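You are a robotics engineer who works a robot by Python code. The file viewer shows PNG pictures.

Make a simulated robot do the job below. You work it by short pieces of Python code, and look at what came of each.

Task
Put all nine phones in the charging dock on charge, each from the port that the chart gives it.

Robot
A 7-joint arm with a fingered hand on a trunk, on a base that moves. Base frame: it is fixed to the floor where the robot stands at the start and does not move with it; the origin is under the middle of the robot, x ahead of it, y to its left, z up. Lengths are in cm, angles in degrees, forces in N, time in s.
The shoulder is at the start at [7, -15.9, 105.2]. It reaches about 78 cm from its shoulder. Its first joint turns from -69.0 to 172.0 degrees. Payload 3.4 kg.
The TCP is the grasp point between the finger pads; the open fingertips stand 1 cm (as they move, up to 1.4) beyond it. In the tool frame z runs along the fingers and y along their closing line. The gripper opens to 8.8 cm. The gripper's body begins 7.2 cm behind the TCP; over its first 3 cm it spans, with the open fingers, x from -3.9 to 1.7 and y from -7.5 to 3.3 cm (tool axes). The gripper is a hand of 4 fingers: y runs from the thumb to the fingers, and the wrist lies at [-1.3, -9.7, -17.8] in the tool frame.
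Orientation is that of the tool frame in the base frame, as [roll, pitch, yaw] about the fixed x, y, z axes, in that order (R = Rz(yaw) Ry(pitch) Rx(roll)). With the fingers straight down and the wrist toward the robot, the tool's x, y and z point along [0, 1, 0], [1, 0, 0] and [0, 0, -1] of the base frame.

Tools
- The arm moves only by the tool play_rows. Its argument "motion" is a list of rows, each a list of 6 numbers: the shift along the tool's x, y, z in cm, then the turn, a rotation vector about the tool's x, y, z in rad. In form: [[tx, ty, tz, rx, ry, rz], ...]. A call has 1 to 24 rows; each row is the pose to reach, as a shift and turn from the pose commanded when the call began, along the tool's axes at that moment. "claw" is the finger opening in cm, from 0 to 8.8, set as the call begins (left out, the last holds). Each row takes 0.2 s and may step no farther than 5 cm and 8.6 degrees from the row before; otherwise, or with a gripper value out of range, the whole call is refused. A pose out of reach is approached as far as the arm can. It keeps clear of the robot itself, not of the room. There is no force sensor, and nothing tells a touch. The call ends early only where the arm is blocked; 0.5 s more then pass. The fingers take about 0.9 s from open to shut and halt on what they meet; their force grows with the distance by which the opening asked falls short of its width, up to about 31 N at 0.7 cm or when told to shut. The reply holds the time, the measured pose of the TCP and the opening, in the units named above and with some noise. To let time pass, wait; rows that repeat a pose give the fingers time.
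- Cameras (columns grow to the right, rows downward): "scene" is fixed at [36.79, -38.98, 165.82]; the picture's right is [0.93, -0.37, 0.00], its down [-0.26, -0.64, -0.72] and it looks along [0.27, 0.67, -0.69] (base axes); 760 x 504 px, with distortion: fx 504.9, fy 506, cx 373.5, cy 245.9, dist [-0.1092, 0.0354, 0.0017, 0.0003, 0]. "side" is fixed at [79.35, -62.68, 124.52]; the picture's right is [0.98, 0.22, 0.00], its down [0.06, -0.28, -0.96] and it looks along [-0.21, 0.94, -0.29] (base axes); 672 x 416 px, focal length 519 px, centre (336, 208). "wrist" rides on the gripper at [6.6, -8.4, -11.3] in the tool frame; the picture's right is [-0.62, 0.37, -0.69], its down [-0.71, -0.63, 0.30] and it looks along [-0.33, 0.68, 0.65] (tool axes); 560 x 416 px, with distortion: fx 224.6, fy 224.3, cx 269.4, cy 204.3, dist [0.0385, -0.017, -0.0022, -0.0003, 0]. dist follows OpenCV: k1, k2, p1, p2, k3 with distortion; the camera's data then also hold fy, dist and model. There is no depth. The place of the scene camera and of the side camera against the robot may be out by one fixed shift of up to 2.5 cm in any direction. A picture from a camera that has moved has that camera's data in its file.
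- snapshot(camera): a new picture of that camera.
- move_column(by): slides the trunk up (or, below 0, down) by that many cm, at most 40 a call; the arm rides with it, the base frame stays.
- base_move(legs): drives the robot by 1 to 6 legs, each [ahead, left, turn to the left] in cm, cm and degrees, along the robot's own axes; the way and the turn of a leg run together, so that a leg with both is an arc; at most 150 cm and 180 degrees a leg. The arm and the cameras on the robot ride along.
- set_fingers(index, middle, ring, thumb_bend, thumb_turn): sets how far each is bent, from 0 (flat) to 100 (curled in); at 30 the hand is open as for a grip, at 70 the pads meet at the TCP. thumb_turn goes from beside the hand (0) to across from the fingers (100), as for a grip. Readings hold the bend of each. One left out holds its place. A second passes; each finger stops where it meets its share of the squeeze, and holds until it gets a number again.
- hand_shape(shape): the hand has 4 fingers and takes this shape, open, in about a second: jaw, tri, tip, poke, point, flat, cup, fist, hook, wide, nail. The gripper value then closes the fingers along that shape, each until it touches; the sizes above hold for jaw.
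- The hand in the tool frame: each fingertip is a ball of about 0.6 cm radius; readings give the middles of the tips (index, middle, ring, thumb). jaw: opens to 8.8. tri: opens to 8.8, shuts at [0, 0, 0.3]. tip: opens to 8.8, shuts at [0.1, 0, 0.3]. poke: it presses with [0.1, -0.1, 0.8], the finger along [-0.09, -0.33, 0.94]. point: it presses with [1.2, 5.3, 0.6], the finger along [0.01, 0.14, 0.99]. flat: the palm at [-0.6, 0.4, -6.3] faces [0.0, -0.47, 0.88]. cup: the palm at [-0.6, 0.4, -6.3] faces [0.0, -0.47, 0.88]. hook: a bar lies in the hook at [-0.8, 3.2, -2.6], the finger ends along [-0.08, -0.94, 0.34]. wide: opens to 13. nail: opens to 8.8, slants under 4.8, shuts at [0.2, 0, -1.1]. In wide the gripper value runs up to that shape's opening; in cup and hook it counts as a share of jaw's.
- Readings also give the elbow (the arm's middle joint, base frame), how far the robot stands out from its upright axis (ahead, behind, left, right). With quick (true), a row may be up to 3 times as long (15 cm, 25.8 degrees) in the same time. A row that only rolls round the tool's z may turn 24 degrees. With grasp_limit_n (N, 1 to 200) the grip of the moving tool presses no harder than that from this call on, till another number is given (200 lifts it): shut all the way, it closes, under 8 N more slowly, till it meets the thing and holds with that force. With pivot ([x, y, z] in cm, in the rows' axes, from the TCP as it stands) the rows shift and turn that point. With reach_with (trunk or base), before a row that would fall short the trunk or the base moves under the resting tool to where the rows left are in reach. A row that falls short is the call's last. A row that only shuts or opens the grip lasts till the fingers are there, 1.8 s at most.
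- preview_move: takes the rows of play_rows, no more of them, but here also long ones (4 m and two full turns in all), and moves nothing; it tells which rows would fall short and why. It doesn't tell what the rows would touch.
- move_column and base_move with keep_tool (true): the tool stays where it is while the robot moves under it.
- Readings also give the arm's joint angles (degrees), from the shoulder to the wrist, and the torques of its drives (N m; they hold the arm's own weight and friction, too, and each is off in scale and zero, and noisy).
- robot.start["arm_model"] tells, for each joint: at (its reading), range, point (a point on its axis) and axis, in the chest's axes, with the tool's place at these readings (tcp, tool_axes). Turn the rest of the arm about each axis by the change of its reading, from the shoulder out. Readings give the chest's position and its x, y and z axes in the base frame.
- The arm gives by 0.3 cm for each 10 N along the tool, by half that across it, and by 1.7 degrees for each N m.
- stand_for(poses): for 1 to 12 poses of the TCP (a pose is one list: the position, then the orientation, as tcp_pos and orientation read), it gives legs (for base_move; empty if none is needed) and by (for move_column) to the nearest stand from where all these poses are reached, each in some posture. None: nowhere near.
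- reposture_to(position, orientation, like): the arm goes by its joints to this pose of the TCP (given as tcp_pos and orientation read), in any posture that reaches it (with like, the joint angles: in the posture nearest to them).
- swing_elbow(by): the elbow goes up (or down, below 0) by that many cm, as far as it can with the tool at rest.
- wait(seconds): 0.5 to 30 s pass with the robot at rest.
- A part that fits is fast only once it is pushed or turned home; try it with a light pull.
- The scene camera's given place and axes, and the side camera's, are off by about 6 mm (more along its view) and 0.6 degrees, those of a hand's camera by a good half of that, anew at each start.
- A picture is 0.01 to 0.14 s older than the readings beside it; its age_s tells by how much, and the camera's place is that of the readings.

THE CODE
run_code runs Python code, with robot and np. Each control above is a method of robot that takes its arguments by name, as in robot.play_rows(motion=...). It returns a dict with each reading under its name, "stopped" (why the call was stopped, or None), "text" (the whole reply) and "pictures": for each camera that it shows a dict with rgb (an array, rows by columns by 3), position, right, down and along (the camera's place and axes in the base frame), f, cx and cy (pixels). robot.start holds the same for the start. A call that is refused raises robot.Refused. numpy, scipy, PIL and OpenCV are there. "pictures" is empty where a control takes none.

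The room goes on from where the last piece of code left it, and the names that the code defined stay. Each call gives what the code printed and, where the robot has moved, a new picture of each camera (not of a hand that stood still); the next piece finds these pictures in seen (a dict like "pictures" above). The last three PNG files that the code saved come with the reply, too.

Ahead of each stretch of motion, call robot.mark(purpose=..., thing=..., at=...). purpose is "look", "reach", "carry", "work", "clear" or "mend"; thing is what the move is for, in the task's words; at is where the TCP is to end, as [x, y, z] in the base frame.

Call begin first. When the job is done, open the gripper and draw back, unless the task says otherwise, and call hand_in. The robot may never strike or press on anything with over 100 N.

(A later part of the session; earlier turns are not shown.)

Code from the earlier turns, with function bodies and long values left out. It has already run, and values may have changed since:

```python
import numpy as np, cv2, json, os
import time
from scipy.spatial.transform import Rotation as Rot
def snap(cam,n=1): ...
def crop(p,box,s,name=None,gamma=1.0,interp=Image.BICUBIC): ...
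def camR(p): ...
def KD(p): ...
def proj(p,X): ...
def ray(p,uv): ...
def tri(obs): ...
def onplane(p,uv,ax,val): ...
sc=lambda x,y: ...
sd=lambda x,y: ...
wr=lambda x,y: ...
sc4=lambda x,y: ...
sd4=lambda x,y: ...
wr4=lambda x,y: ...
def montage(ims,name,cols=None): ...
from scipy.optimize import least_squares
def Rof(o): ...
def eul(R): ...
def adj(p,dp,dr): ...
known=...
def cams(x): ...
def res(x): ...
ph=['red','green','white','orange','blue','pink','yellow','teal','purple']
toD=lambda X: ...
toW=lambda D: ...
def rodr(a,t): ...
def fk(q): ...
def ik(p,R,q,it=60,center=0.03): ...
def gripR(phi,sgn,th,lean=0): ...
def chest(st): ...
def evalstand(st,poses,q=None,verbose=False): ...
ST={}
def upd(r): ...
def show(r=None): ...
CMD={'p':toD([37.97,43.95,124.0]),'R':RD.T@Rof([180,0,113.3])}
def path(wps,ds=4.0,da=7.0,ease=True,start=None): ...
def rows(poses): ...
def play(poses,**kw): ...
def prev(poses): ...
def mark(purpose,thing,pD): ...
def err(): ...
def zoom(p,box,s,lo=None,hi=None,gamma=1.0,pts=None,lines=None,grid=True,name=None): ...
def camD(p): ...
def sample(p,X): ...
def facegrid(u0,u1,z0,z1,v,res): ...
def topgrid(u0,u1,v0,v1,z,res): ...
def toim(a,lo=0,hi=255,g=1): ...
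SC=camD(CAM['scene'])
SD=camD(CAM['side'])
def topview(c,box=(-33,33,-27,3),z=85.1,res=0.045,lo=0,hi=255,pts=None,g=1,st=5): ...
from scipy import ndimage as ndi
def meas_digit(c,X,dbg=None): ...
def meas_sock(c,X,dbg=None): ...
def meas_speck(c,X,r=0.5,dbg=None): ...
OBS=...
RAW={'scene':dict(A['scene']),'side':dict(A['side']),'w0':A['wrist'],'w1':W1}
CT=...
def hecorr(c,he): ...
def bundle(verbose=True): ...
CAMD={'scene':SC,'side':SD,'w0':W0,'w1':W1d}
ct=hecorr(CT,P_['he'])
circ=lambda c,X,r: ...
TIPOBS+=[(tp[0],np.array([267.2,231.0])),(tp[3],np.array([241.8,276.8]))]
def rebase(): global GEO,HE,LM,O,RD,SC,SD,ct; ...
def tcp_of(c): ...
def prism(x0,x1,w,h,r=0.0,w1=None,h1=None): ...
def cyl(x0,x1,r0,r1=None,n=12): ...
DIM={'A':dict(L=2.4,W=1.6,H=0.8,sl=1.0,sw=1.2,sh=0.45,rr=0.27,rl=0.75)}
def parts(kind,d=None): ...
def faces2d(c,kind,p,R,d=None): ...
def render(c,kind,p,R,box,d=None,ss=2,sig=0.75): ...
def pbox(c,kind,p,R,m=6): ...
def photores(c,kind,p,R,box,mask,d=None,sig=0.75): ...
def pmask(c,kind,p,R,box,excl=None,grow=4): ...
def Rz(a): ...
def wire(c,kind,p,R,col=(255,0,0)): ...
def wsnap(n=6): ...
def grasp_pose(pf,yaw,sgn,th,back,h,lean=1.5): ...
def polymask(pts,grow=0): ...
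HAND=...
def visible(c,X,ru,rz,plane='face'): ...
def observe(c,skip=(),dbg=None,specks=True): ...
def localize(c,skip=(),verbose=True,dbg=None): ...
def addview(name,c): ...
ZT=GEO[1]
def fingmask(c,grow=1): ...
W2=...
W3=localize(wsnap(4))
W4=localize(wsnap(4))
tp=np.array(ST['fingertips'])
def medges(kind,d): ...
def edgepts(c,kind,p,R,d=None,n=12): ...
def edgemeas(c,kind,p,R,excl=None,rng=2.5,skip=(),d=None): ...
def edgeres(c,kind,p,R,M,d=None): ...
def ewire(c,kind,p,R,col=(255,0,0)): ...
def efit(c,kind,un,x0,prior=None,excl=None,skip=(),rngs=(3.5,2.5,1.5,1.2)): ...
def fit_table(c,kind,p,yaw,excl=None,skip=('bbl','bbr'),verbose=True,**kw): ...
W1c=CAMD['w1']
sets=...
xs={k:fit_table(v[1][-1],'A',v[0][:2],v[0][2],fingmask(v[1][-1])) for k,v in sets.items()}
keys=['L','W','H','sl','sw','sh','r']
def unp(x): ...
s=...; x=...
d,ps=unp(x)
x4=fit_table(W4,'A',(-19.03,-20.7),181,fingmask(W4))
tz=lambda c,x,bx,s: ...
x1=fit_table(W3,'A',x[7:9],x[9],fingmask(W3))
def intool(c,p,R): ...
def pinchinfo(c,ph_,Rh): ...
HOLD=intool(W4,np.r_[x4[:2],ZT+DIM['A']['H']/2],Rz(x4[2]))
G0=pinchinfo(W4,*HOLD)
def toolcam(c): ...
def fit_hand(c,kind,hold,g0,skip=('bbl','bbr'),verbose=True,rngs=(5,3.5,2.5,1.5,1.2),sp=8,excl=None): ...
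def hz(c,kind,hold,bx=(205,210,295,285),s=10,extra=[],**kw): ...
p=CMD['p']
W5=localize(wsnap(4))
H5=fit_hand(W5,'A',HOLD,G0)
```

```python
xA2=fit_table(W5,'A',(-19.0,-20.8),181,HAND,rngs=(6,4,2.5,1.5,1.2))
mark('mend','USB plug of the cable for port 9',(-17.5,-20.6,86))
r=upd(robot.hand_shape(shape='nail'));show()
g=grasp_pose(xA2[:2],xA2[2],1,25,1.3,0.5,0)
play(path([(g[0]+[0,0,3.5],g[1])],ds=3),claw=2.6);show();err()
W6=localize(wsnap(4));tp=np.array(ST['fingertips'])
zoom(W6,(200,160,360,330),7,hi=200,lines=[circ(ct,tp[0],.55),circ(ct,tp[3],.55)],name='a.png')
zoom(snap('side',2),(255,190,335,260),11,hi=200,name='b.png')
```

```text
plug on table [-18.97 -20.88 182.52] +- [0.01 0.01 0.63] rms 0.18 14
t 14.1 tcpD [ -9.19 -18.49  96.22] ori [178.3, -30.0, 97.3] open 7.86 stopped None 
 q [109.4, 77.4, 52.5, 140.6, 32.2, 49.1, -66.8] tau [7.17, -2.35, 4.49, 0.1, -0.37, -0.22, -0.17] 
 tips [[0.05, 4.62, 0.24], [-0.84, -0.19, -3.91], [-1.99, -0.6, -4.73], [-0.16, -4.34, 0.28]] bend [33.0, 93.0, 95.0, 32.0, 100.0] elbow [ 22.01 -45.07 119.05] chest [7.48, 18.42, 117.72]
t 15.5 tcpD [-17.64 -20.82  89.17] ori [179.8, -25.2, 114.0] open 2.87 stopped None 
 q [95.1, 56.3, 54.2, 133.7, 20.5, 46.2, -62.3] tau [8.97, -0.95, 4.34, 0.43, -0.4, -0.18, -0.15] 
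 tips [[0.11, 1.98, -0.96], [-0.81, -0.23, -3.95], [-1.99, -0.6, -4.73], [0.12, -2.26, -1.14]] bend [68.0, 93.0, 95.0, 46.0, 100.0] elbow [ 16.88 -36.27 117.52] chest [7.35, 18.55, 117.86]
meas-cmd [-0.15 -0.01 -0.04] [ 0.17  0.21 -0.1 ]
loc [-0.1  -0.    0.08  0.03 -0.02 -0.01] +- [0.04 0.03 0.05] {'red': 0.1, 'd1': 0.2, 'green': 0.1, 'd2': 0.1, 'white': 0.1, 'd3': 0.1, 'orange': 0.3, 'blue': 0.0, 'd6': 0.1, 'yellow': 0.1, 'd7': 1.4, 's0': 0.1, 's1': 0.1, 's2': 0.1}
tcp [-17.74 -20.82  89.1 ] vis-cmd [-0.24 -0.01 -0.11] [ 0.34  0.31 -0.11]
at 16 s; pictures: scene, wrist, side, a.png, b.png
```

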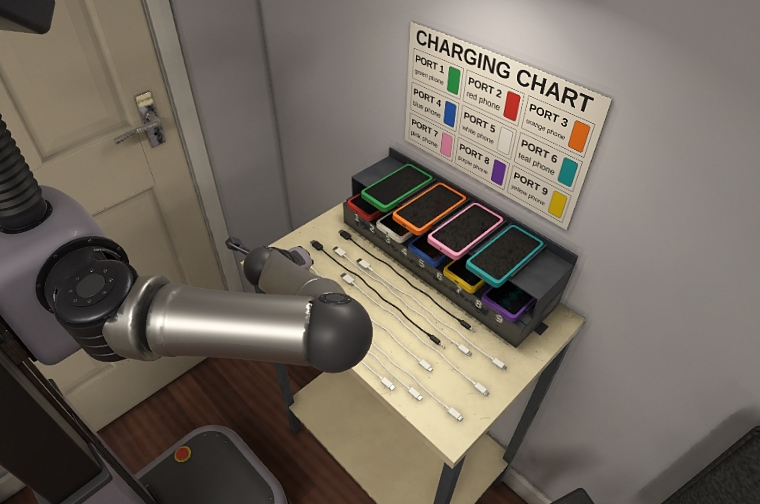

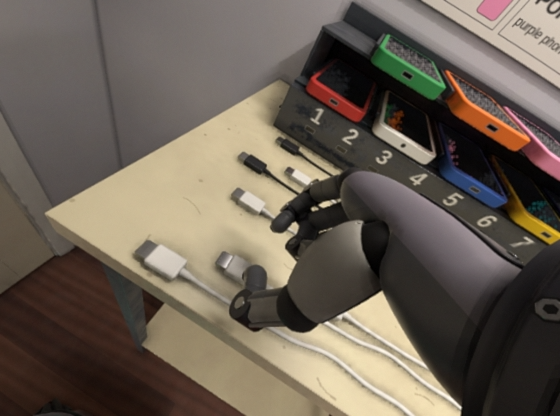

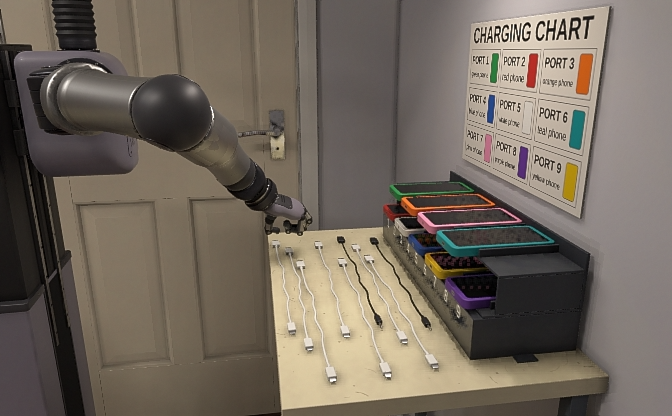

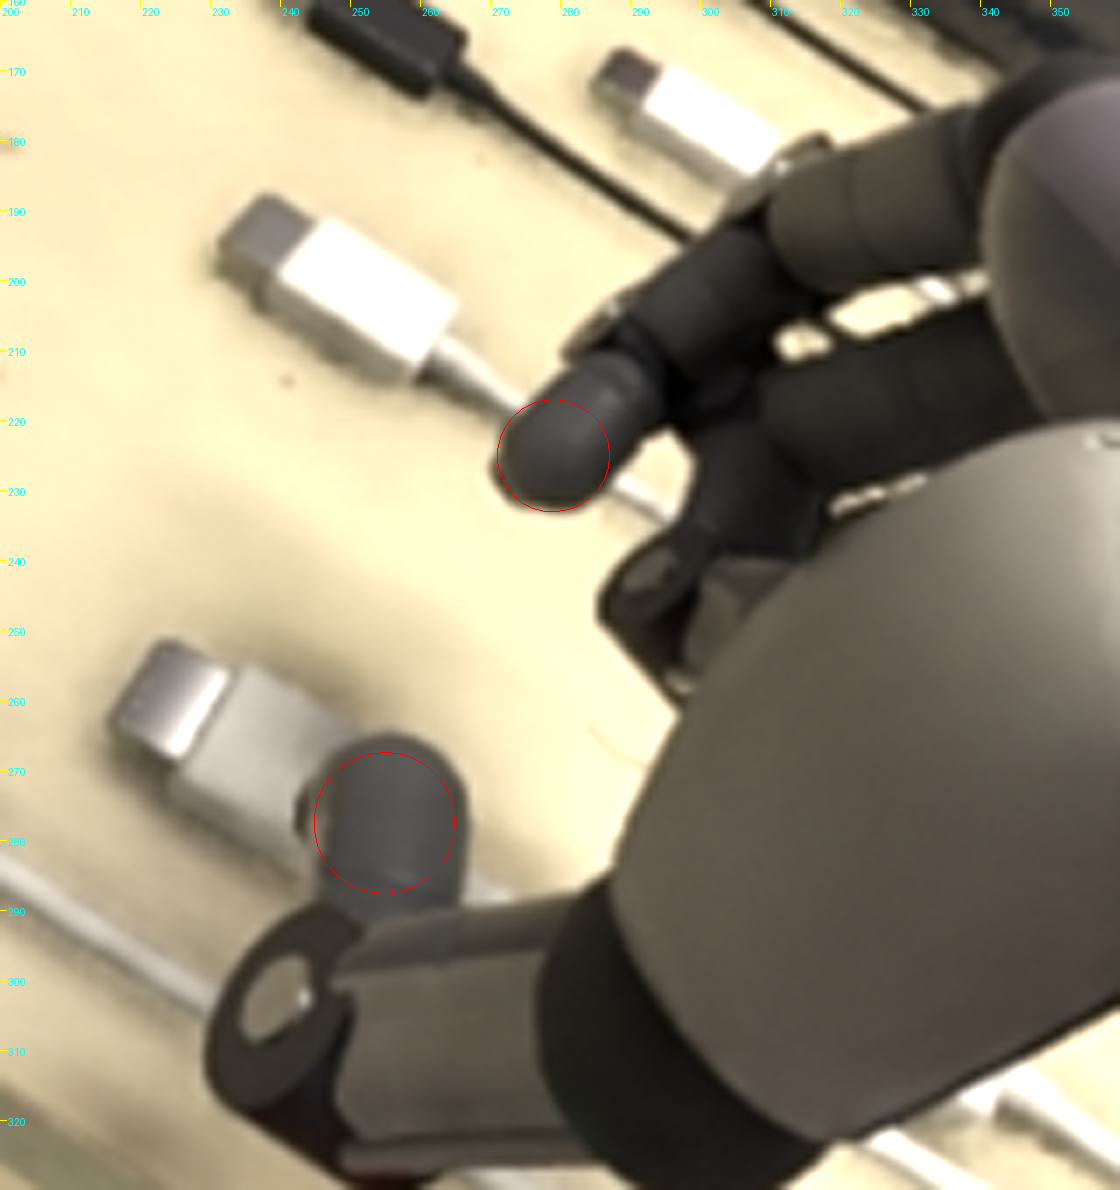

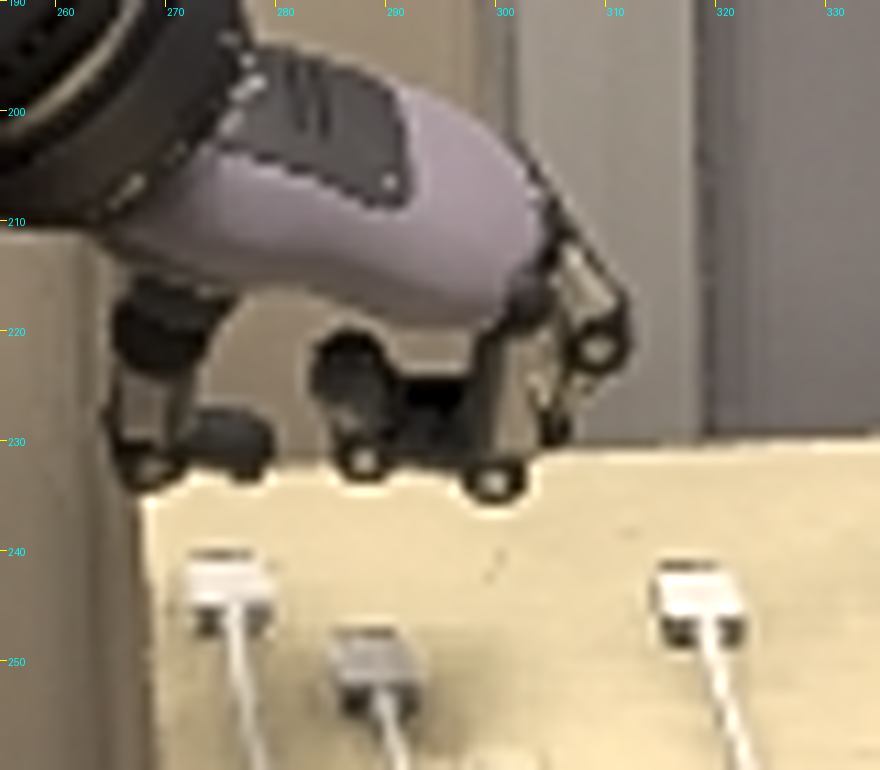

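```python
xA4=fit_table(W6,'A',(-21.61,-14.37),180,HAND)
PINCH=np.array([0.11,-0.14,-1.05])
g=grasp_pose((-21.61,-14.37),180,1,25,1.3,1.5,2)
mark('reach','USB plug of the cable for port 9',g[0]-[0,0,.8])
play(path([(g[0]+[0.3,-0.8,1.8],g[1]),(g[0]+[.2,0,0],g[1])],ds=2.5),claw=2.0);show();err()
def tipsD(c): return c['tcp'][0]+np.array(c['st']['fingertips'])[[0,3]]@c['tcp'][1].T-[0,0,ZT]
W7=localize(wsnap(4));print(tipsD(W7))
xA4=fit_table(W7,'A',(-21.61,-14.37),180,HAND)
zoom(W7,(215,190,325,320),8,hi=230,lines=ewire(W7,'A',np.r_[xA4[:2],ZT+.37],Rz(xA4[2])),name='a.png')
sc_=snap('scene',2);uv=proj(SC,W7['position'])[0];print(uv)
zoom(sc_,(uv[0]-25,uv[1]-25,uv[0]+55,uv[1]+45),10,hi=180,pts=[uv],name='b.png')
```

```text
plug on table [-21.61 -14.37 179.44] +- [0.01 0.02 0.99] rms 0.11 13
t 16.9 tcpD [-20.8  -14.24  85.42] ori [178.2, -25.0, 112.5] open 2.02 stopped None 
 q [89.0, 42.5, 57.0, 115.6, 18.9, 42.7, -56.6] tau [11.21, -0.55, 4.88, -0.1, -0.4, -0.09, -0.12] 
 tips [[0.22, 1.6, -1.05], [-0.8, -0.37, -3.94], [-2.1, -0.59, -4.64], [0.2, -1.59, -1.15]] bend [71.0, 93.0, 95.0, 50.0, 100.0] elbow [ 11.98 -31.4  115.96] chest [7.39, 18.6, 117.86]
meas-cmd [-0.35 -0.04 -0.05] [-0.37  0.01  0.24]
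loc [ 0.05  0.03 -0.08 -0.09  0.   -0.02] +- [0.02 0.02 0.02] {'red': 0.2, 'd1': 0.1, 'green': 0.1, 'd2': 0.1, 'white': 0.1, 'd3': 0.0, 'd4': 0.2, 'd5': 0.1, 's0': 0.1, 's1': 0.2, 's12': 0.5, 's2': 0.1, 's3': 0.1}
tcp [-20.69 -14.26  85.31] vis-cmd [-0.24 -0.07 -0.16] [-0.43  0.08  0.28]
[[-20.45 -12.69   1.44]
 [-20.38 -15.88   1.43]]
plug on table [-21.63 -14.34 179.06] +- [0.01 0.03 2.71] rms 0.09 5
[263.5  236.63]
at 17 s; pictures: scene, wrist, side, a.png, b.png
```

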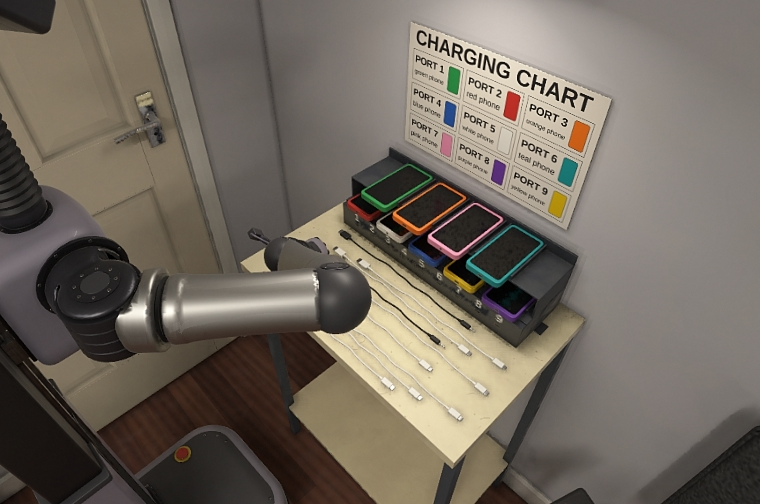

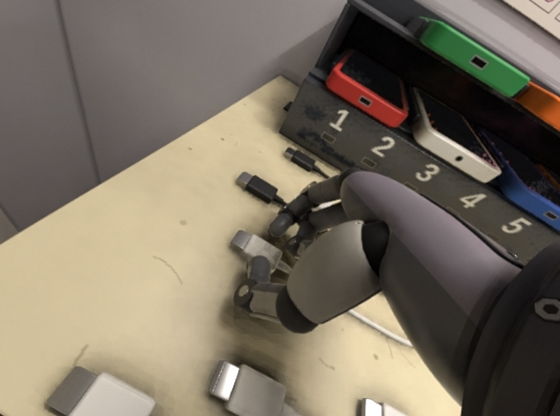

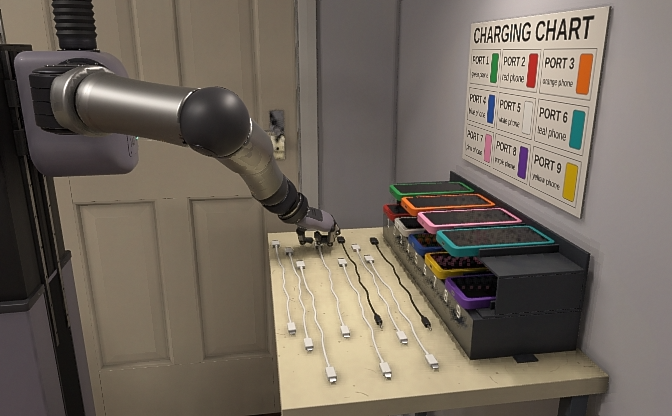

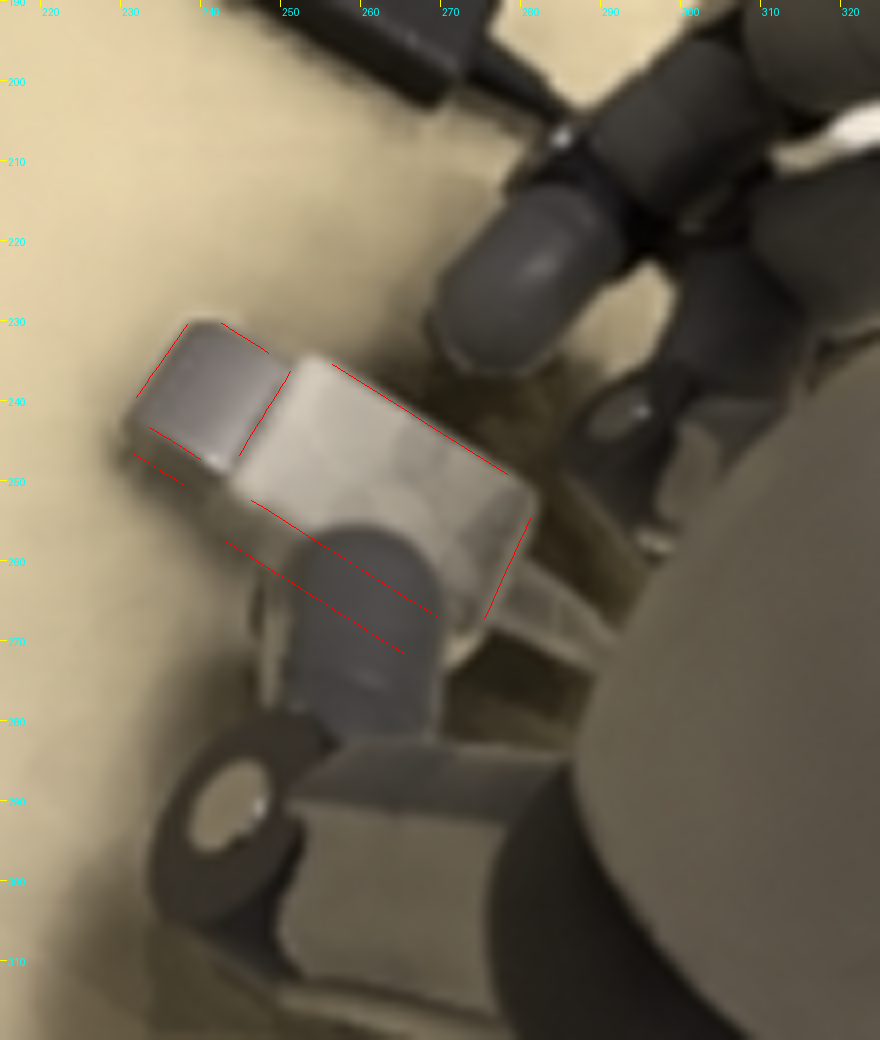

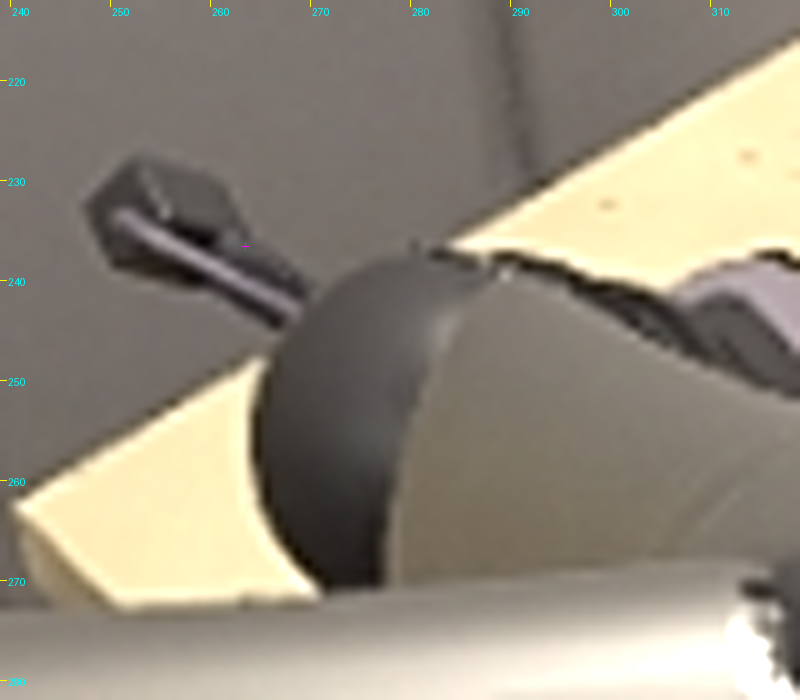

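```python
play(path([(CMD['p']+[0.08,-0.07,-0.82],CMD['R'])],ds=.5));show()
W8=localize(wsnap(3));print(tipsD(W8))
play([(CMD['p'],CMD['R'])],claw=0,grasp_limit_n=5);show()
W9=localize(wsnap(3));print(tipsD(W9))
montage([zoom(c,(220,205,305,310),8,hi=200) for c in (W8,W9)],'a.png')
```

```text
t 17.7 tcpD [-20.61 -14.38  84.64] ori [178.2, -25.0, 112.4] open 2.02 stopped None 
 q [87.3, 43.1, 58.1, 115.5, 18.1, 42.9, -57.2] tau [11.19, -0.25, 5.09, -0.02, -0.28, 0.01, -0.21] 
 tips [[0.22, 1.6, -1.05], [-0.8, -0.37, -3.94], [-2.1, -0.59, -4.64], [0.2, -1.59, -1.15]] bend [71.0, 93.0, 95.0, 50.0, 100.0] elbow [ 12.16 -31.87 115.2 ] chest [7.47, 18.5, 117.59]
loc [-0.05  0.06 -0.02 -0.02  0.09  0.03] +- [0.02 0.01 0.02] {'red': 0.2, 'd1': 0.1, 'green': 0.1, 'd2': 0.1, 'white': 0.1, 'd3': 0.1, 'd4': 0.2, 'd5': 0.0, 's0': 0.1, 's1': 0.1, 's12': 0.5, 's2': 0.1, 's3': 0.1}
tcp [-20.52 -14.41  84.57] vis-cmd [-0.15 -0.14 -0.08] [-0.39  0.1   0.23]
[[-20.28 -12.83   0.7 ]
 [-20.21 -16.03   0.69]]
t 18.9 tcpD [-20.65 -14.36  84.64] ori [178.3, -24.8, 112.4] open 1.27 stopped None 
 q [87.3, 43.1, 58.1, 115.4, 18.1, 42.9, -57.3] tau [11.78, 0.13, 4.8, 0.36, -0.31, -0.11, -0.18] 
 tips [[0.32, 1.06, -0.95], [-0.72, -0.31, -4.52], [-2.11, -0.59, -5.13], [0.25, -1.39, -1.2]] bend [73.0, 97.0, 98.0, 50.0, 100.0] elbow [ 12.03 -31.88 114.86] chest [7.46, 18.52, 117.6]
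loc [-0.06  0.05 -0.03 -0.02  0.08  0.03] +- [0.02 0.01 0.02] {'red': 0.2, 'd1': 0.1, 'green': 0.1, 'd2': 0.0, 'white': 0.1, 'd3': 0.1, 'd4': 0.2, 'd5': 0.1, 's0': 0.1, 's1': 0.2, 's12': 0.4, 's2': 0.1, 's3': 0.1}
tcp [-20.57 -14.39  84.55] vis-cmd [-0.2  -0.13 -0.09] [-0.36  0.08  0.25]
[[-20.46 -13.36   0.62]
 [-20.28 -15.81   0.75]]
at 19 s; pictures: scene, wrist, side, a.png
```

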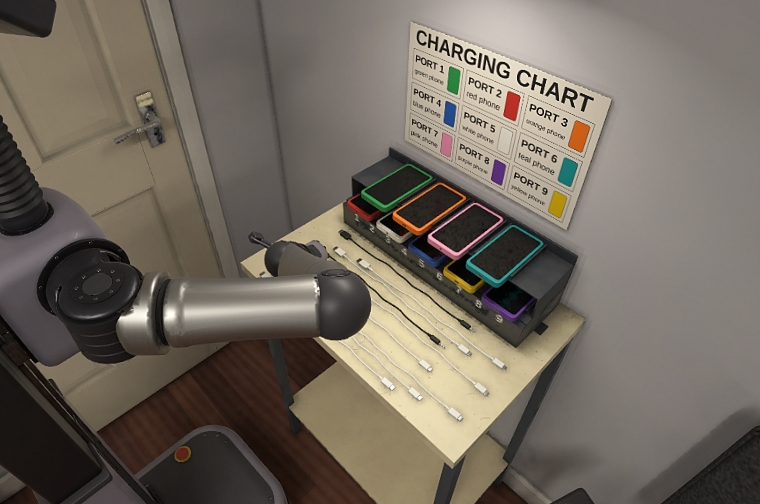

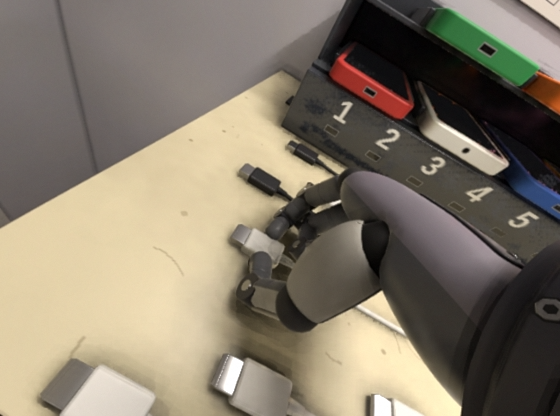

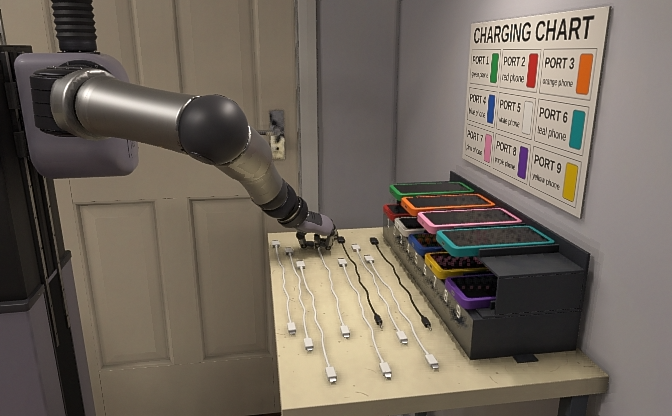

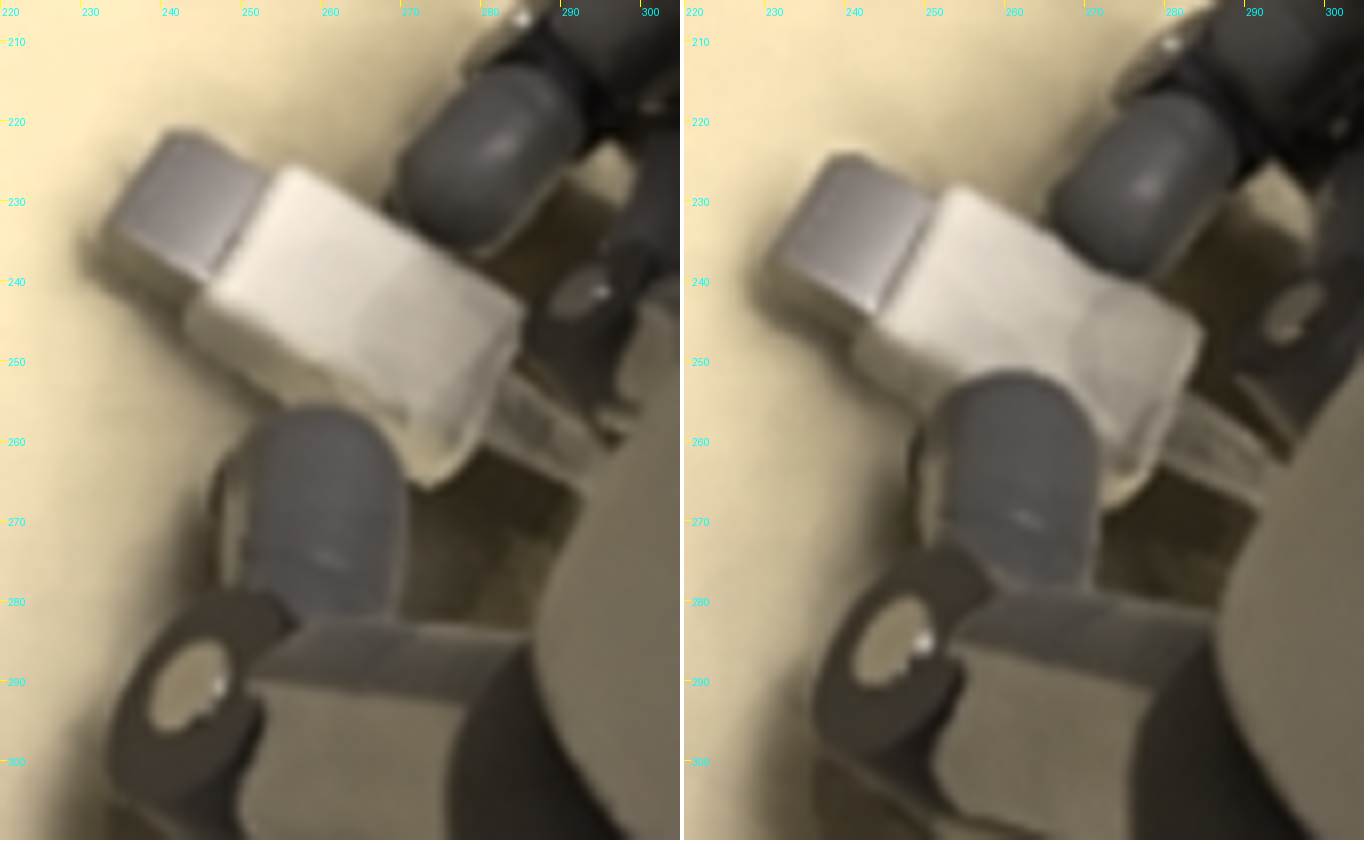

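```python
import inspect
src=None
for n,c in [('w3',W3),('w5',W5),('w6',W6),('w7',W7),('w8',W8)]: addview(n,c)
OBS[:]=[o for o in OBS if not(o[1]=='s12' and o[0] in('w7','w8'))]
HESIG=np.array([.3,.3,.8,.35,.35,.35])
def bundle(verbose=True):
    wv=[v for v in RAW if v[0]=='w'];sp=sorted({o[1] for o in OBS if o[1][0]=='s'});fr=sorted({o[1] for o in OBS if o[1][0] in 'AB' or o[1].startswith('dock')})
    base={v:camD({k:x for k,x in RAW[v].items()}) for v in RAW}
    for b in base.values(): b.pop('avg');b.pop('rgb')
    def first(n,z):
        if n in LM: return LM[n]
        o=[o for o in OBS if o[1]==n][0];return onplane(CAMD[o[0]],o[2],2,z)
    P0={'T':np.zeros(3),'sh':np.zeros(3),'scene':np.zeros(6),'side':np.zeros(6),'he':HE.copy(),'g':GEO.copy(),'ds':np.zeros(27),'dd':np.zeros(18),'w':np.zeros(6*len(wv)),
        'sp':np.array([first(n,ZT)[:2] for n in sp]).ravel(),'fr':np.array([first(n,85.5) for n in fr]).ravel()}
    ks=list(P0);ix=np.cumsum([0]+[len(P0[k]) for k in ks]);un=lambda x:{k:x[ix[i]:ix[i+1]] for i,k in enumerate(ks)}
    def model(P):
        vf,zt,zl,zu,zd,pp,pd=P['g'];L={};ds=P['ds'].reshape(9,3);dd=P['dd'].reshape(9,2)
        for i,k in enumerate(ph): L[k]=np.array([pp*(i-4),0,zu if i%2 else zl])+ds[i];L['d%d'%(i+1)]=np.array([pd*(i-4)+dd[i,0],vf,zd+dd[i,1]])
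        for n,q in zip(sp,P['sp'].reshape(-1,2)): L[n]=np.r_[q,zt]
        for n,q in zip(fr,P['fr'].reshape(-1,3)): L[n]=q
        C={n:adj(base[n],P['sh']+P[n][:3],P[n][3:]) for n in('scene','side')}
        for n,w in zip(wv,P['w'].reshape(-1,6)): C[n]=adj(hecorr(base[n],P['he']),w[:3],w[3:])
        return L,C,rodr([0,0,1],np.radians(P['T'][2])),np.r_[P['T'][:2],0]
    byv={v:[o for o in OBS if o[0]==v] for v in RAW}
    def res(x):
        P=un(x);L,C,Rm,tm=model(P);r=[]
        for v,os_ in byv.items():
            if os_: r.append(((proj(C[v],np.array([L[o[1]] for o in os_])@Rm.T+tm)-np.array([o[2] for o in os_]))/np.array([o[3] for o in os_])[:,None]).ravel())
        for n,Xk,uv in known: r.append((proj(C[n],toD(Xk))[0]-uv)/1.2)
        ct=hecorr(CT,P['he'])
        for Xt,uv in TIPOBS: r.append((proj(ct,Xt)[0]-uv)/.6)
        for vn,Xt,fn,uv,sg in XOBS:
            Rt=camR(C[vn])@camR(ct).T;r.append((proj(C[fn],C[vn]['position']+Rt@(Xt-ct['position']))[0]-uv)/sg)
        for vn,Xt,h,sg in HOBS:
            Rt=camR(C[vn])@camR(ct).T;r.append([((C[vn]['position']+Rt@(Xt-ct['position']))[2]-P['g'][1]-h)/sg])
        s6=np.array([.5]*3+[.5]*3)
        r+=[P['sh']/1.5,P['scene']/s6,P['side']/s6,P['he']/HESIG,(P['ds'].reshape(9,3)/[.05,.05,.015]).ravel(),(P['dd'].reshape(9,2)/[.05,.08]).ravel(),(P['w'].reshape(-1,6)/[.11,.11,.11,.08,.08,.08]).ravel(),(P['g'][5:]-[4.8,5])/.004]
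        vf,zt=P['g'][:2]
        r.append((L['dockBL']-[-L['dockBR'][0],vf,zt])/.05);r.append((L['dockBR'][1:]-[vf,zt])/.05)
        for c_ in 'AB':
            zs=np.array([L[n][2] for n in fr if n[0]==c_]);r.append((zs-zs.mean())/.06)
        return np.concatenate(r)
    s=least_squares(res,np.concatenate([P0[k] for k in ks]),loss='soft_l1',f_scale=2,x_scale='jac',max_nfev=25);P=un(s.x);L,C,Rm,tm=model(P)
    sd_=un(np.sqrt(np.diag(np.linalg.pinv(s.jac.T@s.jac))))
    if verbose:
        for k in ('T','he','g'): print(k,np.round(P[k],3).tolist(),'+-',sd_[k])
        print('w rms',np.sqrt((P['w'].reshape(-1,6)**2).mean(0)))
        for v,os_ in byv.items():
            e=proj(C[v],np.array([L[o[1]] for o in os_])@Rm.T+tm)-np.array([o[2] for o in os_]);print(v,np.sqrt((e**2).mean()).round(2),[(o[1],x.round(1).tolist()) for o,x in zip(os_,e) if np.abs(x).max()>2.5*o[3]] or '',end='; ')
    return P,L,C,Rm,tm
XOBS=[];HOBS=[]
t0=time.time();rebase();ZT=GEO[1];print(time.time()-t0)
def reloc(c): return localize(hecorr(camD(c['raw']),HE)|{k:c[k] for k in('raw','st','cmd')},verbose=False)
W9=reloc(W9);print(tipsD(W9));print(tipsD(reloc(W3)))
sd9=snap('side',3);T=tipsD(W9)+[0,0,ZT]
zoom(sd9,(290,222,350,262),18,hi=200,lines=[circ(SD,T[0],.6),circ(SD,T[1],.6)]+ewire(SD,'A',np.array([-21.6,-14.6,ZT+.37]),Rz(180),(0,255,0)),name='a.png')
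```

```text
T [-0.006, -0.036, 0.03] +- [0.08 0.09 0.17]
he [0.042, -0.076, 0.615, 0.455, -0.163, -0.107] +- [0.05 0.05 0.12 0.13 0.1  0.11]
g [0.696, 84.954, 92.195, 97.795, 89.616, 4.8, 5.0] +- [0.03 0.11 0.11 0.11 0.12 0.   0.  ]
w rms [0.05 0.06 0.07 0.02 0.04 0.03]
scene 0.21 ; side 0.25 ; w0 0.21 ; w1 0.11 ; w2 0.08 ; w3 0.07 ; w5 0.06 ; w6 0.05 ; w7 0.04 ; w8 0.03 ; 8.0160391330719
[[-20.44 -13.34   0.63]
 [-20.26 -15.8    0.76]]
[[-17.52 -18.62   0.69]
 [-17.47 -22.5    0.7 ]]
at 19 s; pictures: a.png
```

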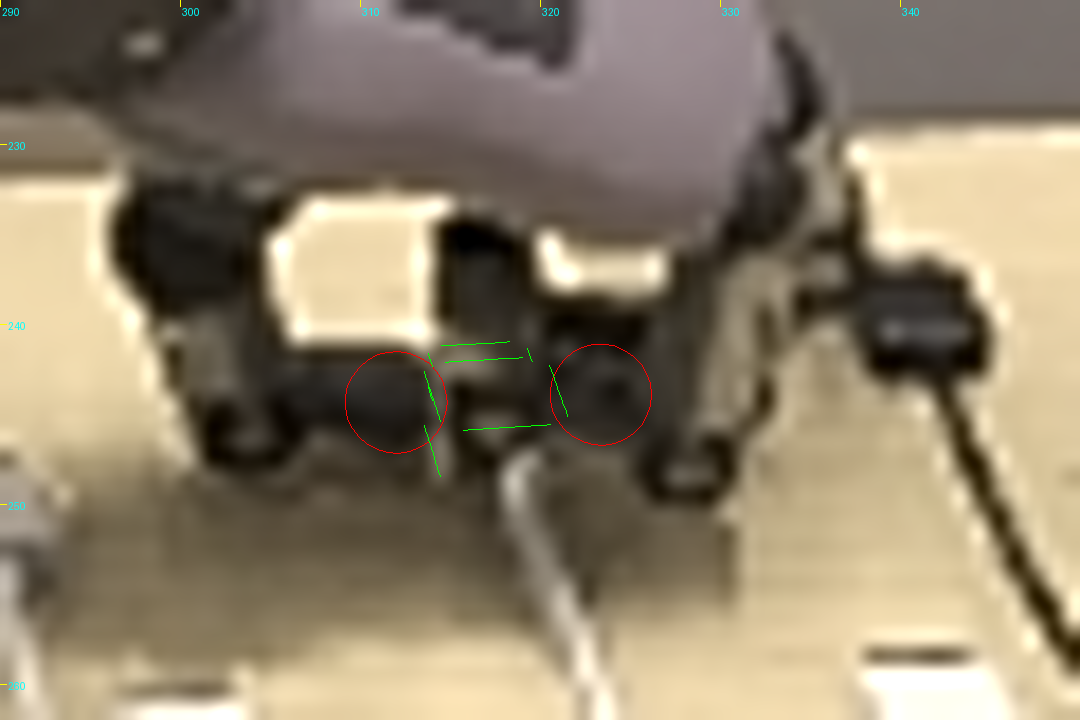

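```python
mark('mend','USB plug of the cable for port 9',CMD['p']-[0,0,.4])
play([(CMD['p']+[0,-.1,0],CMD['R']),(CMD['p']+[0,-.1,-.1],CMD['R']),(CMD['p']+[0,-.1,-.3],CMD['R']),(CMD['p']+[0,-.1,-.42],CMD['R'])],claw=2.0);show()
W10=localize(wsnap(3));print(tipsD(W10))
zoom(W10,(220,205,305,310),8,hi=200,name='a.png')
```

```text
t 20.4 tcpD [-20.47 -14.38  84.56] ori [178.2, -25.0, 112.5] open 1.97 stopped None 
 q [87.0, 43.3, 58.0, 115.4, 17.6, 42.7, -57.1] tau [10.07, 0.26, 2.97, 0.03, 0.0, 0.08, -0.3] 
 tips [[0.24, 1.6, -1.05], [-0.63, -0.26, -4.14], [-2.1, -0.56, -4.79], [0.27, -1.69, -1.16]] bend [71.0, 94.0, 96.0, 50.0, 100.0] elbow [ 12.22 -31.7  115.  ] chest [7.38, 18.62, 117.6]
loc [-0.07 -0.03 -0.12 -0.03  0.01  0.05] +- [0.02 0.01 0.02] {'red': 0.1, 'd1': 0.0, 'green': 0.1, 'd2': 0.1, 'white': 0.0, 'd3': 0.1, 'd4': 0.1, 'd5': 0.0, 's0': 0.0, 's1': 0.1, 's12': 0.3, 's2': 0.1, 's3': 0.1}
tcp [-20.44 -14.5   84.44] vis-cmd [-0.06 -0.18  0.21] [-0.29  0.1   0.23]
[[-20.22 -12.93   0.59]
 [-20.19 -16.23   0.6 ]]
at 20 s; pictures: scene, wrist, side, a.png
```

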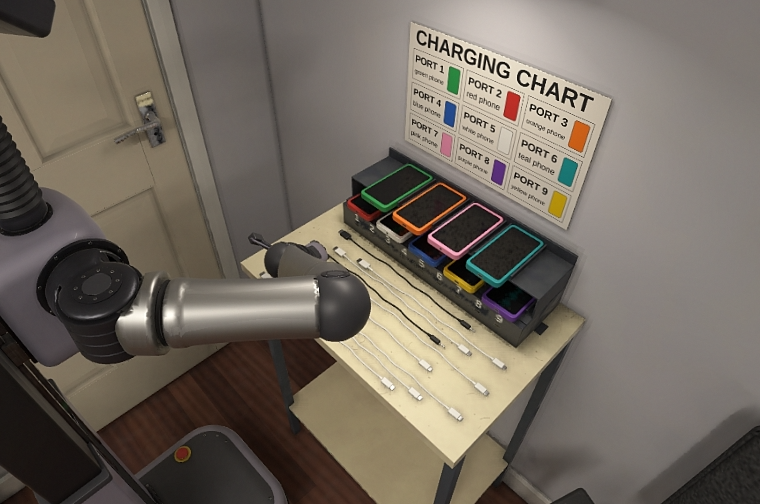

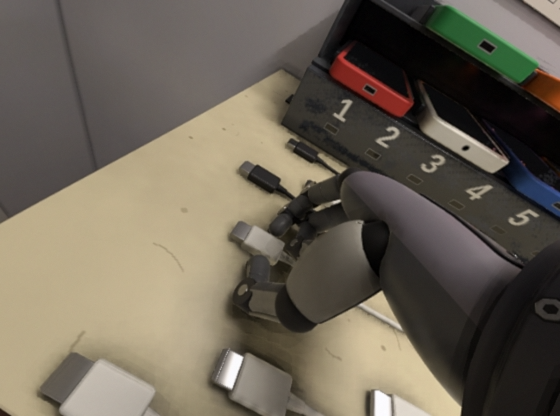

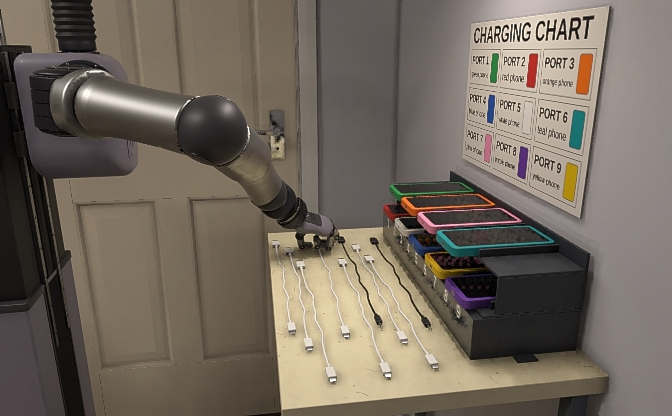

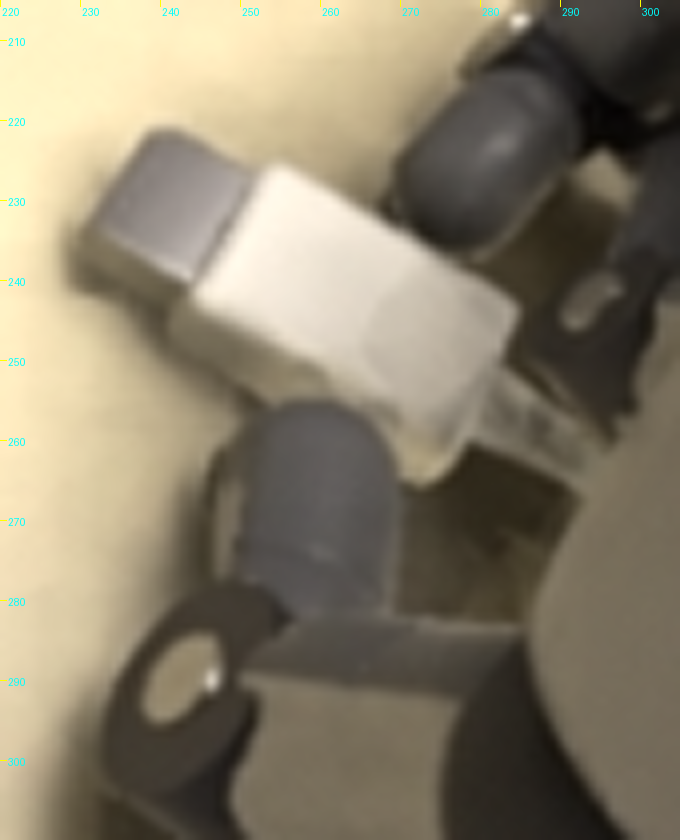

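```python
play([(CMD['p'],CMD['R'])],claw=0,grasp_limit_n=5);show()
W11=localize(wsnap(3),verbose=False);print(tipsD(W11))
mark('carry','USB plug of the cable for port 9',(20,-1,86.5))
play([(CMD['p']+[0,0,z],CMD['R']) for z in(.6,1.4,2.2,3)]);show()
W12=localize(wsnap(3),verbose=False);print(tipsD(W12))
montage([zoom(c,(220,205,305,310),8,hi=220) for c in (W11,W12)],'a.png')
```

```text
t 21.2 tcpD [-20.55 -14.44  84.5 ] ori [178.3, -25.0, 112.5] open 1.41 stopped None 
 q [87.0, 43.3, 58.0, 115.4, 17.6, 42.8, -57.1] tau [10.06, 0.15, 3.77, -0.36, -0.33, 0.18, -0.2] 
 tips [[0.39, 1.13, -1.01], [-0.63, -0.26, -4.14], [-2.1, -0.56, -4.79], [0.36, -1.39, -1.21]] bend [73.0, 94.0, 96.0, 50.0, 100.0] elbow [ 12.3  -31.8  114.54] chest [7.39, 18.63, 117.59]
[[-20.37 -13.44   0.55]
 [-20.25 -15.96   0.64]]
t 22.5 tcpD [-20.58 -14.39  87.17] ori [178.2, -25.0, 112.4] open 1.18 stopped None 
 q [92.1, 44.2, 57.5, 118.6, 22.6, 43.7, -58.9] tau [12.08, 0.02, 4.85, 0.31, -0.27, -0.04, -0.21] 
 tips [[0.26, 1.11, -1.02], [-0.74, -0.28, -4.6], [-2.12, -0.55, -5.12], [0.15, -1.37, -1.19]] bend [73.0, 98.0, 99.0, 50.0, 100.0] elbow [ 12.62 -31.93 116.77] chest [7.52, 18.59, 117.69]
[[-20.32 -13.34   3.25]
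 [-20.15 -15.83   3.28]]
at 23 s; pictures: scene, wrist, side, a.png
```

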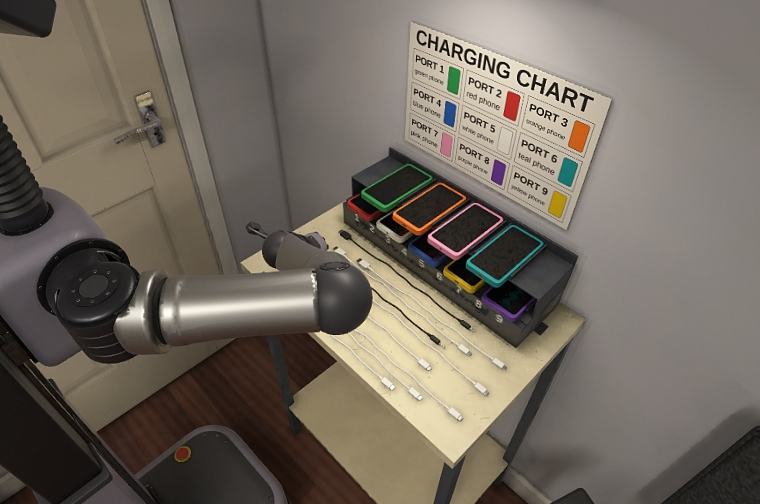

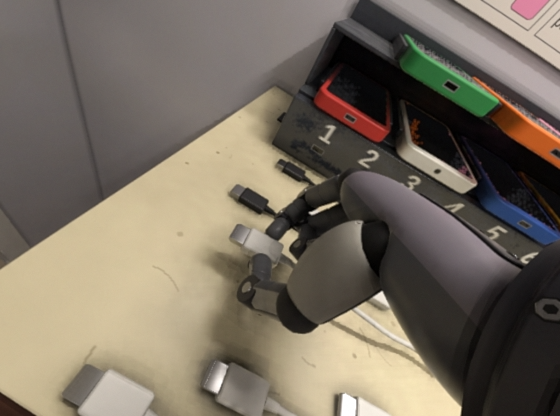

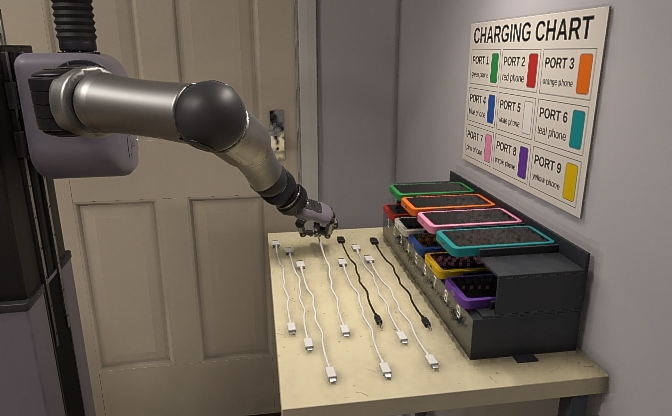

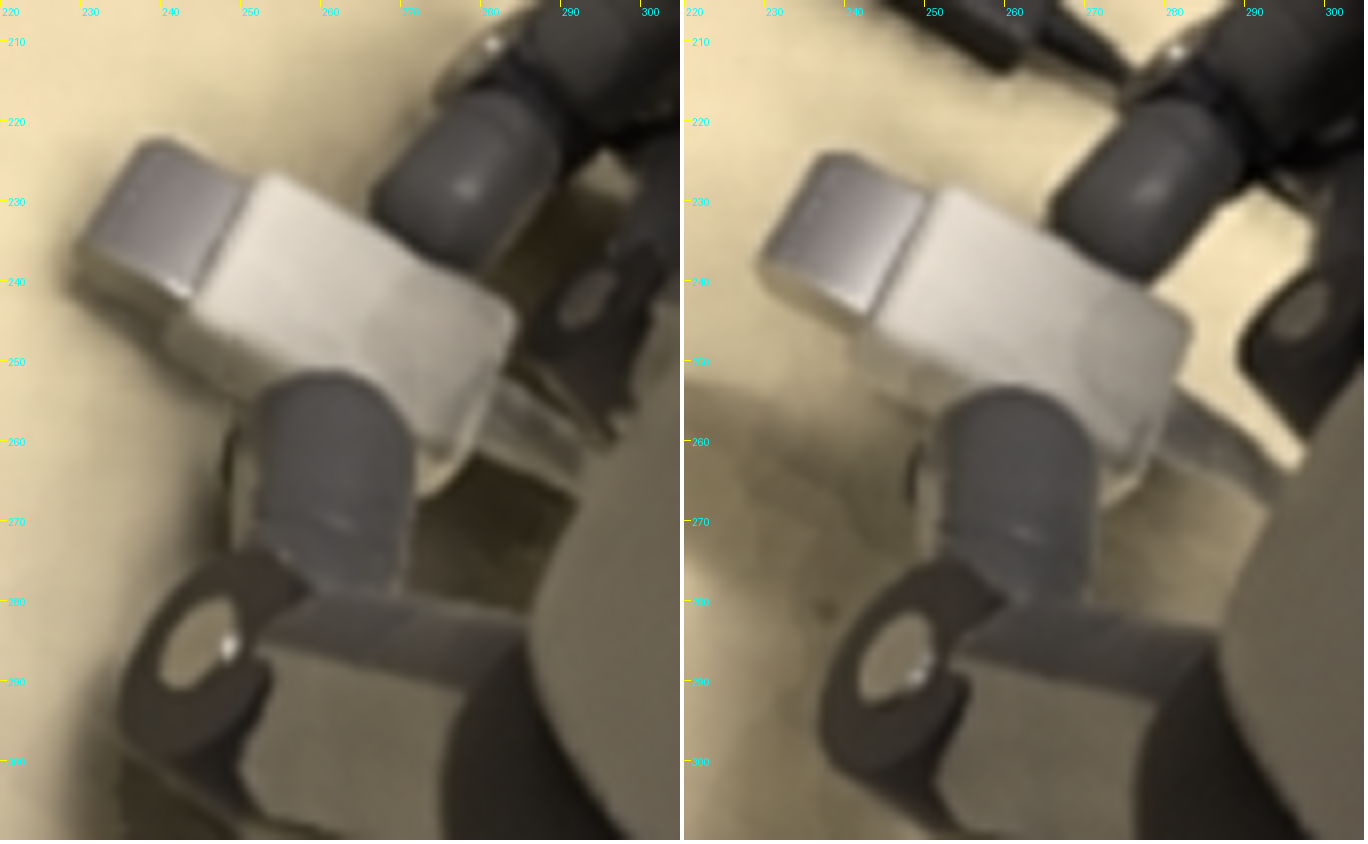

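```python
def fingmask(c,grow=1):
    tp=np.array(c['st']['fingertips']);m=np.zeros((416,560),np.uint8)
    i=proj(ct,tp[0])[0];t=proj(ct,tp[3])[0];P=lambda q:tuple(int(round(v-.5)) for v in q)
    cv2.line(m,P(i+[1,-2]),P(i+[14,-15]),1,14);cv2.line(m,P(i+[14,-15]),(345,185),1,24)
    cv2.line(m,P(t+[.5,-.5]),P(t+[0,16]),1,22);cv2.line(m,P(t+[-12,22]),P(t+[-14,32]),1,24);cv2.line(m,P(t+[0,33]),P(t+[45,35]),1,34)
    m=(m>0)|polymask([(288,246),(297,228),(345,180),(560,230),(560,416),(290,335),(276,300),(286,275),(295,260)])
    return ndi.binary_dilation(m,iterations=grow)
x11=fit_table(W11,'A',(-21.63,-14.65),180,fingmask(W11));print(W11['eres'])
HOLD=intool(W11,np.r_[x11[:2],ZT+DIM['A']['H']/2],Rz(x11[2]));G0=pinchinfo(W11,*HOLD);print(G0)
H12=fit_hand(W12,'A',HOLD,G0,skip=(),rngs=(3,2,1.5,1.2));print(W12['eres'])
im1=hz(W12,'A',H12,(222,212,298,278),10,hi=230)
p=CMD['p']
play(path([((-14,-14,94),gripR(172,1,25,2)),((-2,-14,99),gripR(145,1,25,2))],ds=3));show()
W13=localize(wsnap(3));H13=fit_hand(W13,'A',H12,G0,skip=());print(W13['eres'])
montage([im1,hz(W13,'A',H13,(222,212,298,278),10,hi=230)],'a.png')
```

```text
plug on table [-21.59 -14.78 181.48] +- [0.01 0.01 0.56] rms 0.33 16
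[('btl', 0.1), ('stl', 0.1), ('stl', 0.4), ('sbl', -0.4), ('sbl', -0.1), ('btr', -0.1), ('btr', 0.0), ('btr', 0.1), ('str', -0.3), ('str', -0.2), ('btf', -0.2), ('btf', 0.1), ('btb', 0.2), ('btb', 0.3), ('stf', -0.7), ('stf', -0.8)]
[[-1.25 -1.31  0.17]
 [-1.31  1.21  0.27]]
in hand d [-0.14 -0.03  0.02 -1.62 -2.11  1.9 ] +- [0.02 0.03 0.04 1.13 1.27 0.86] rms 0.38 17 tip [ 2.24 -0.34  0.02]
[('btl', -0.1), ('bbl', 0.1), ('stl', 0.4), ('stl', 0.7), ('sbl', -0.2), ('sbl', 0.1), ('btr', 0.3), ('btr', -0.0), ('btr', 0.8), ('str', -0.2), ('str', 0.1), ('btf', 0.2), ('btf', 0.2), ('btb', 0.1), ('btb', 0.3), ('stf', -0.5), ('stf', -0.6)]
t 24.7 tcpD [ -2.13 -14.18  99.04] ori [177.8, -25.0, 77.5] open 1.2 stopped None 
 q [116.3, 76.6, 54.5, 134.9, 41.7, 64.6, -63.3] tau [8.29, -2.51, 4.88, -0.75, -0.4, -0.21, -0.19] 
 tips [[0.26, 1.11, -1.02], [-0.68, -0.32, -4.47], [-2.12, -0.55, -5.12], [0.15, -1.37, -1.19]] bend [73.0, 97.0, 99.0, 50.0, 100.0] elbow [ 21.98 -44.87 119.98] chest [7.49, 18.56, 117.67]
loc [-0.05 -0.03  0.07  0.05 -0.16 -0.02] +- [0.04 0.04 0.03] {'red': 0.2, 'd1': 0.0, 'green': 0.2, 'd2': 0.1, 'white': 0.1, 'd3': 0.2, 'orange': 0.2, 'd4': 0.3, 'blue': 0.1, 'd5': 0.0, 'pink': 0.1, 'd6': 0.1, 'teal': 0.0, 's3': 0.0, 's4': 0.2, 's5': 0.1}
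tcp [ -2.08 -14.17  98.88] vis-cmd [-0.08 -0.17 -0.12] [-0.02  0.09  0.1 ]
in hand d [-0.21  0.01 -0.01  0.8   0.36 -3.65] +- [0.01 0.02 0.03 1.06 2.49 1.52] rms 0.44 18 tip [ 2.33 -0.15  0.04]
[('btl', -0.1), ('btl', 0.9), ('bbl', -0.5), ('stl', -0.0), ('stl', 0.1), ('sbl', -0.1), ('sbl', -0.3), ('btr', 0.3), ('btr', -0.2), ('btr', -0.1), ('str', 0.7), ('str', 0.4), ('btf', 0.8), ('btf', -0.2), ('btb', -0.6), ('btb', 0.8), ('stf', -0.1), ('stf', 0.1)]
at 25 s; pictures: scene, wrist, side, a.png
```

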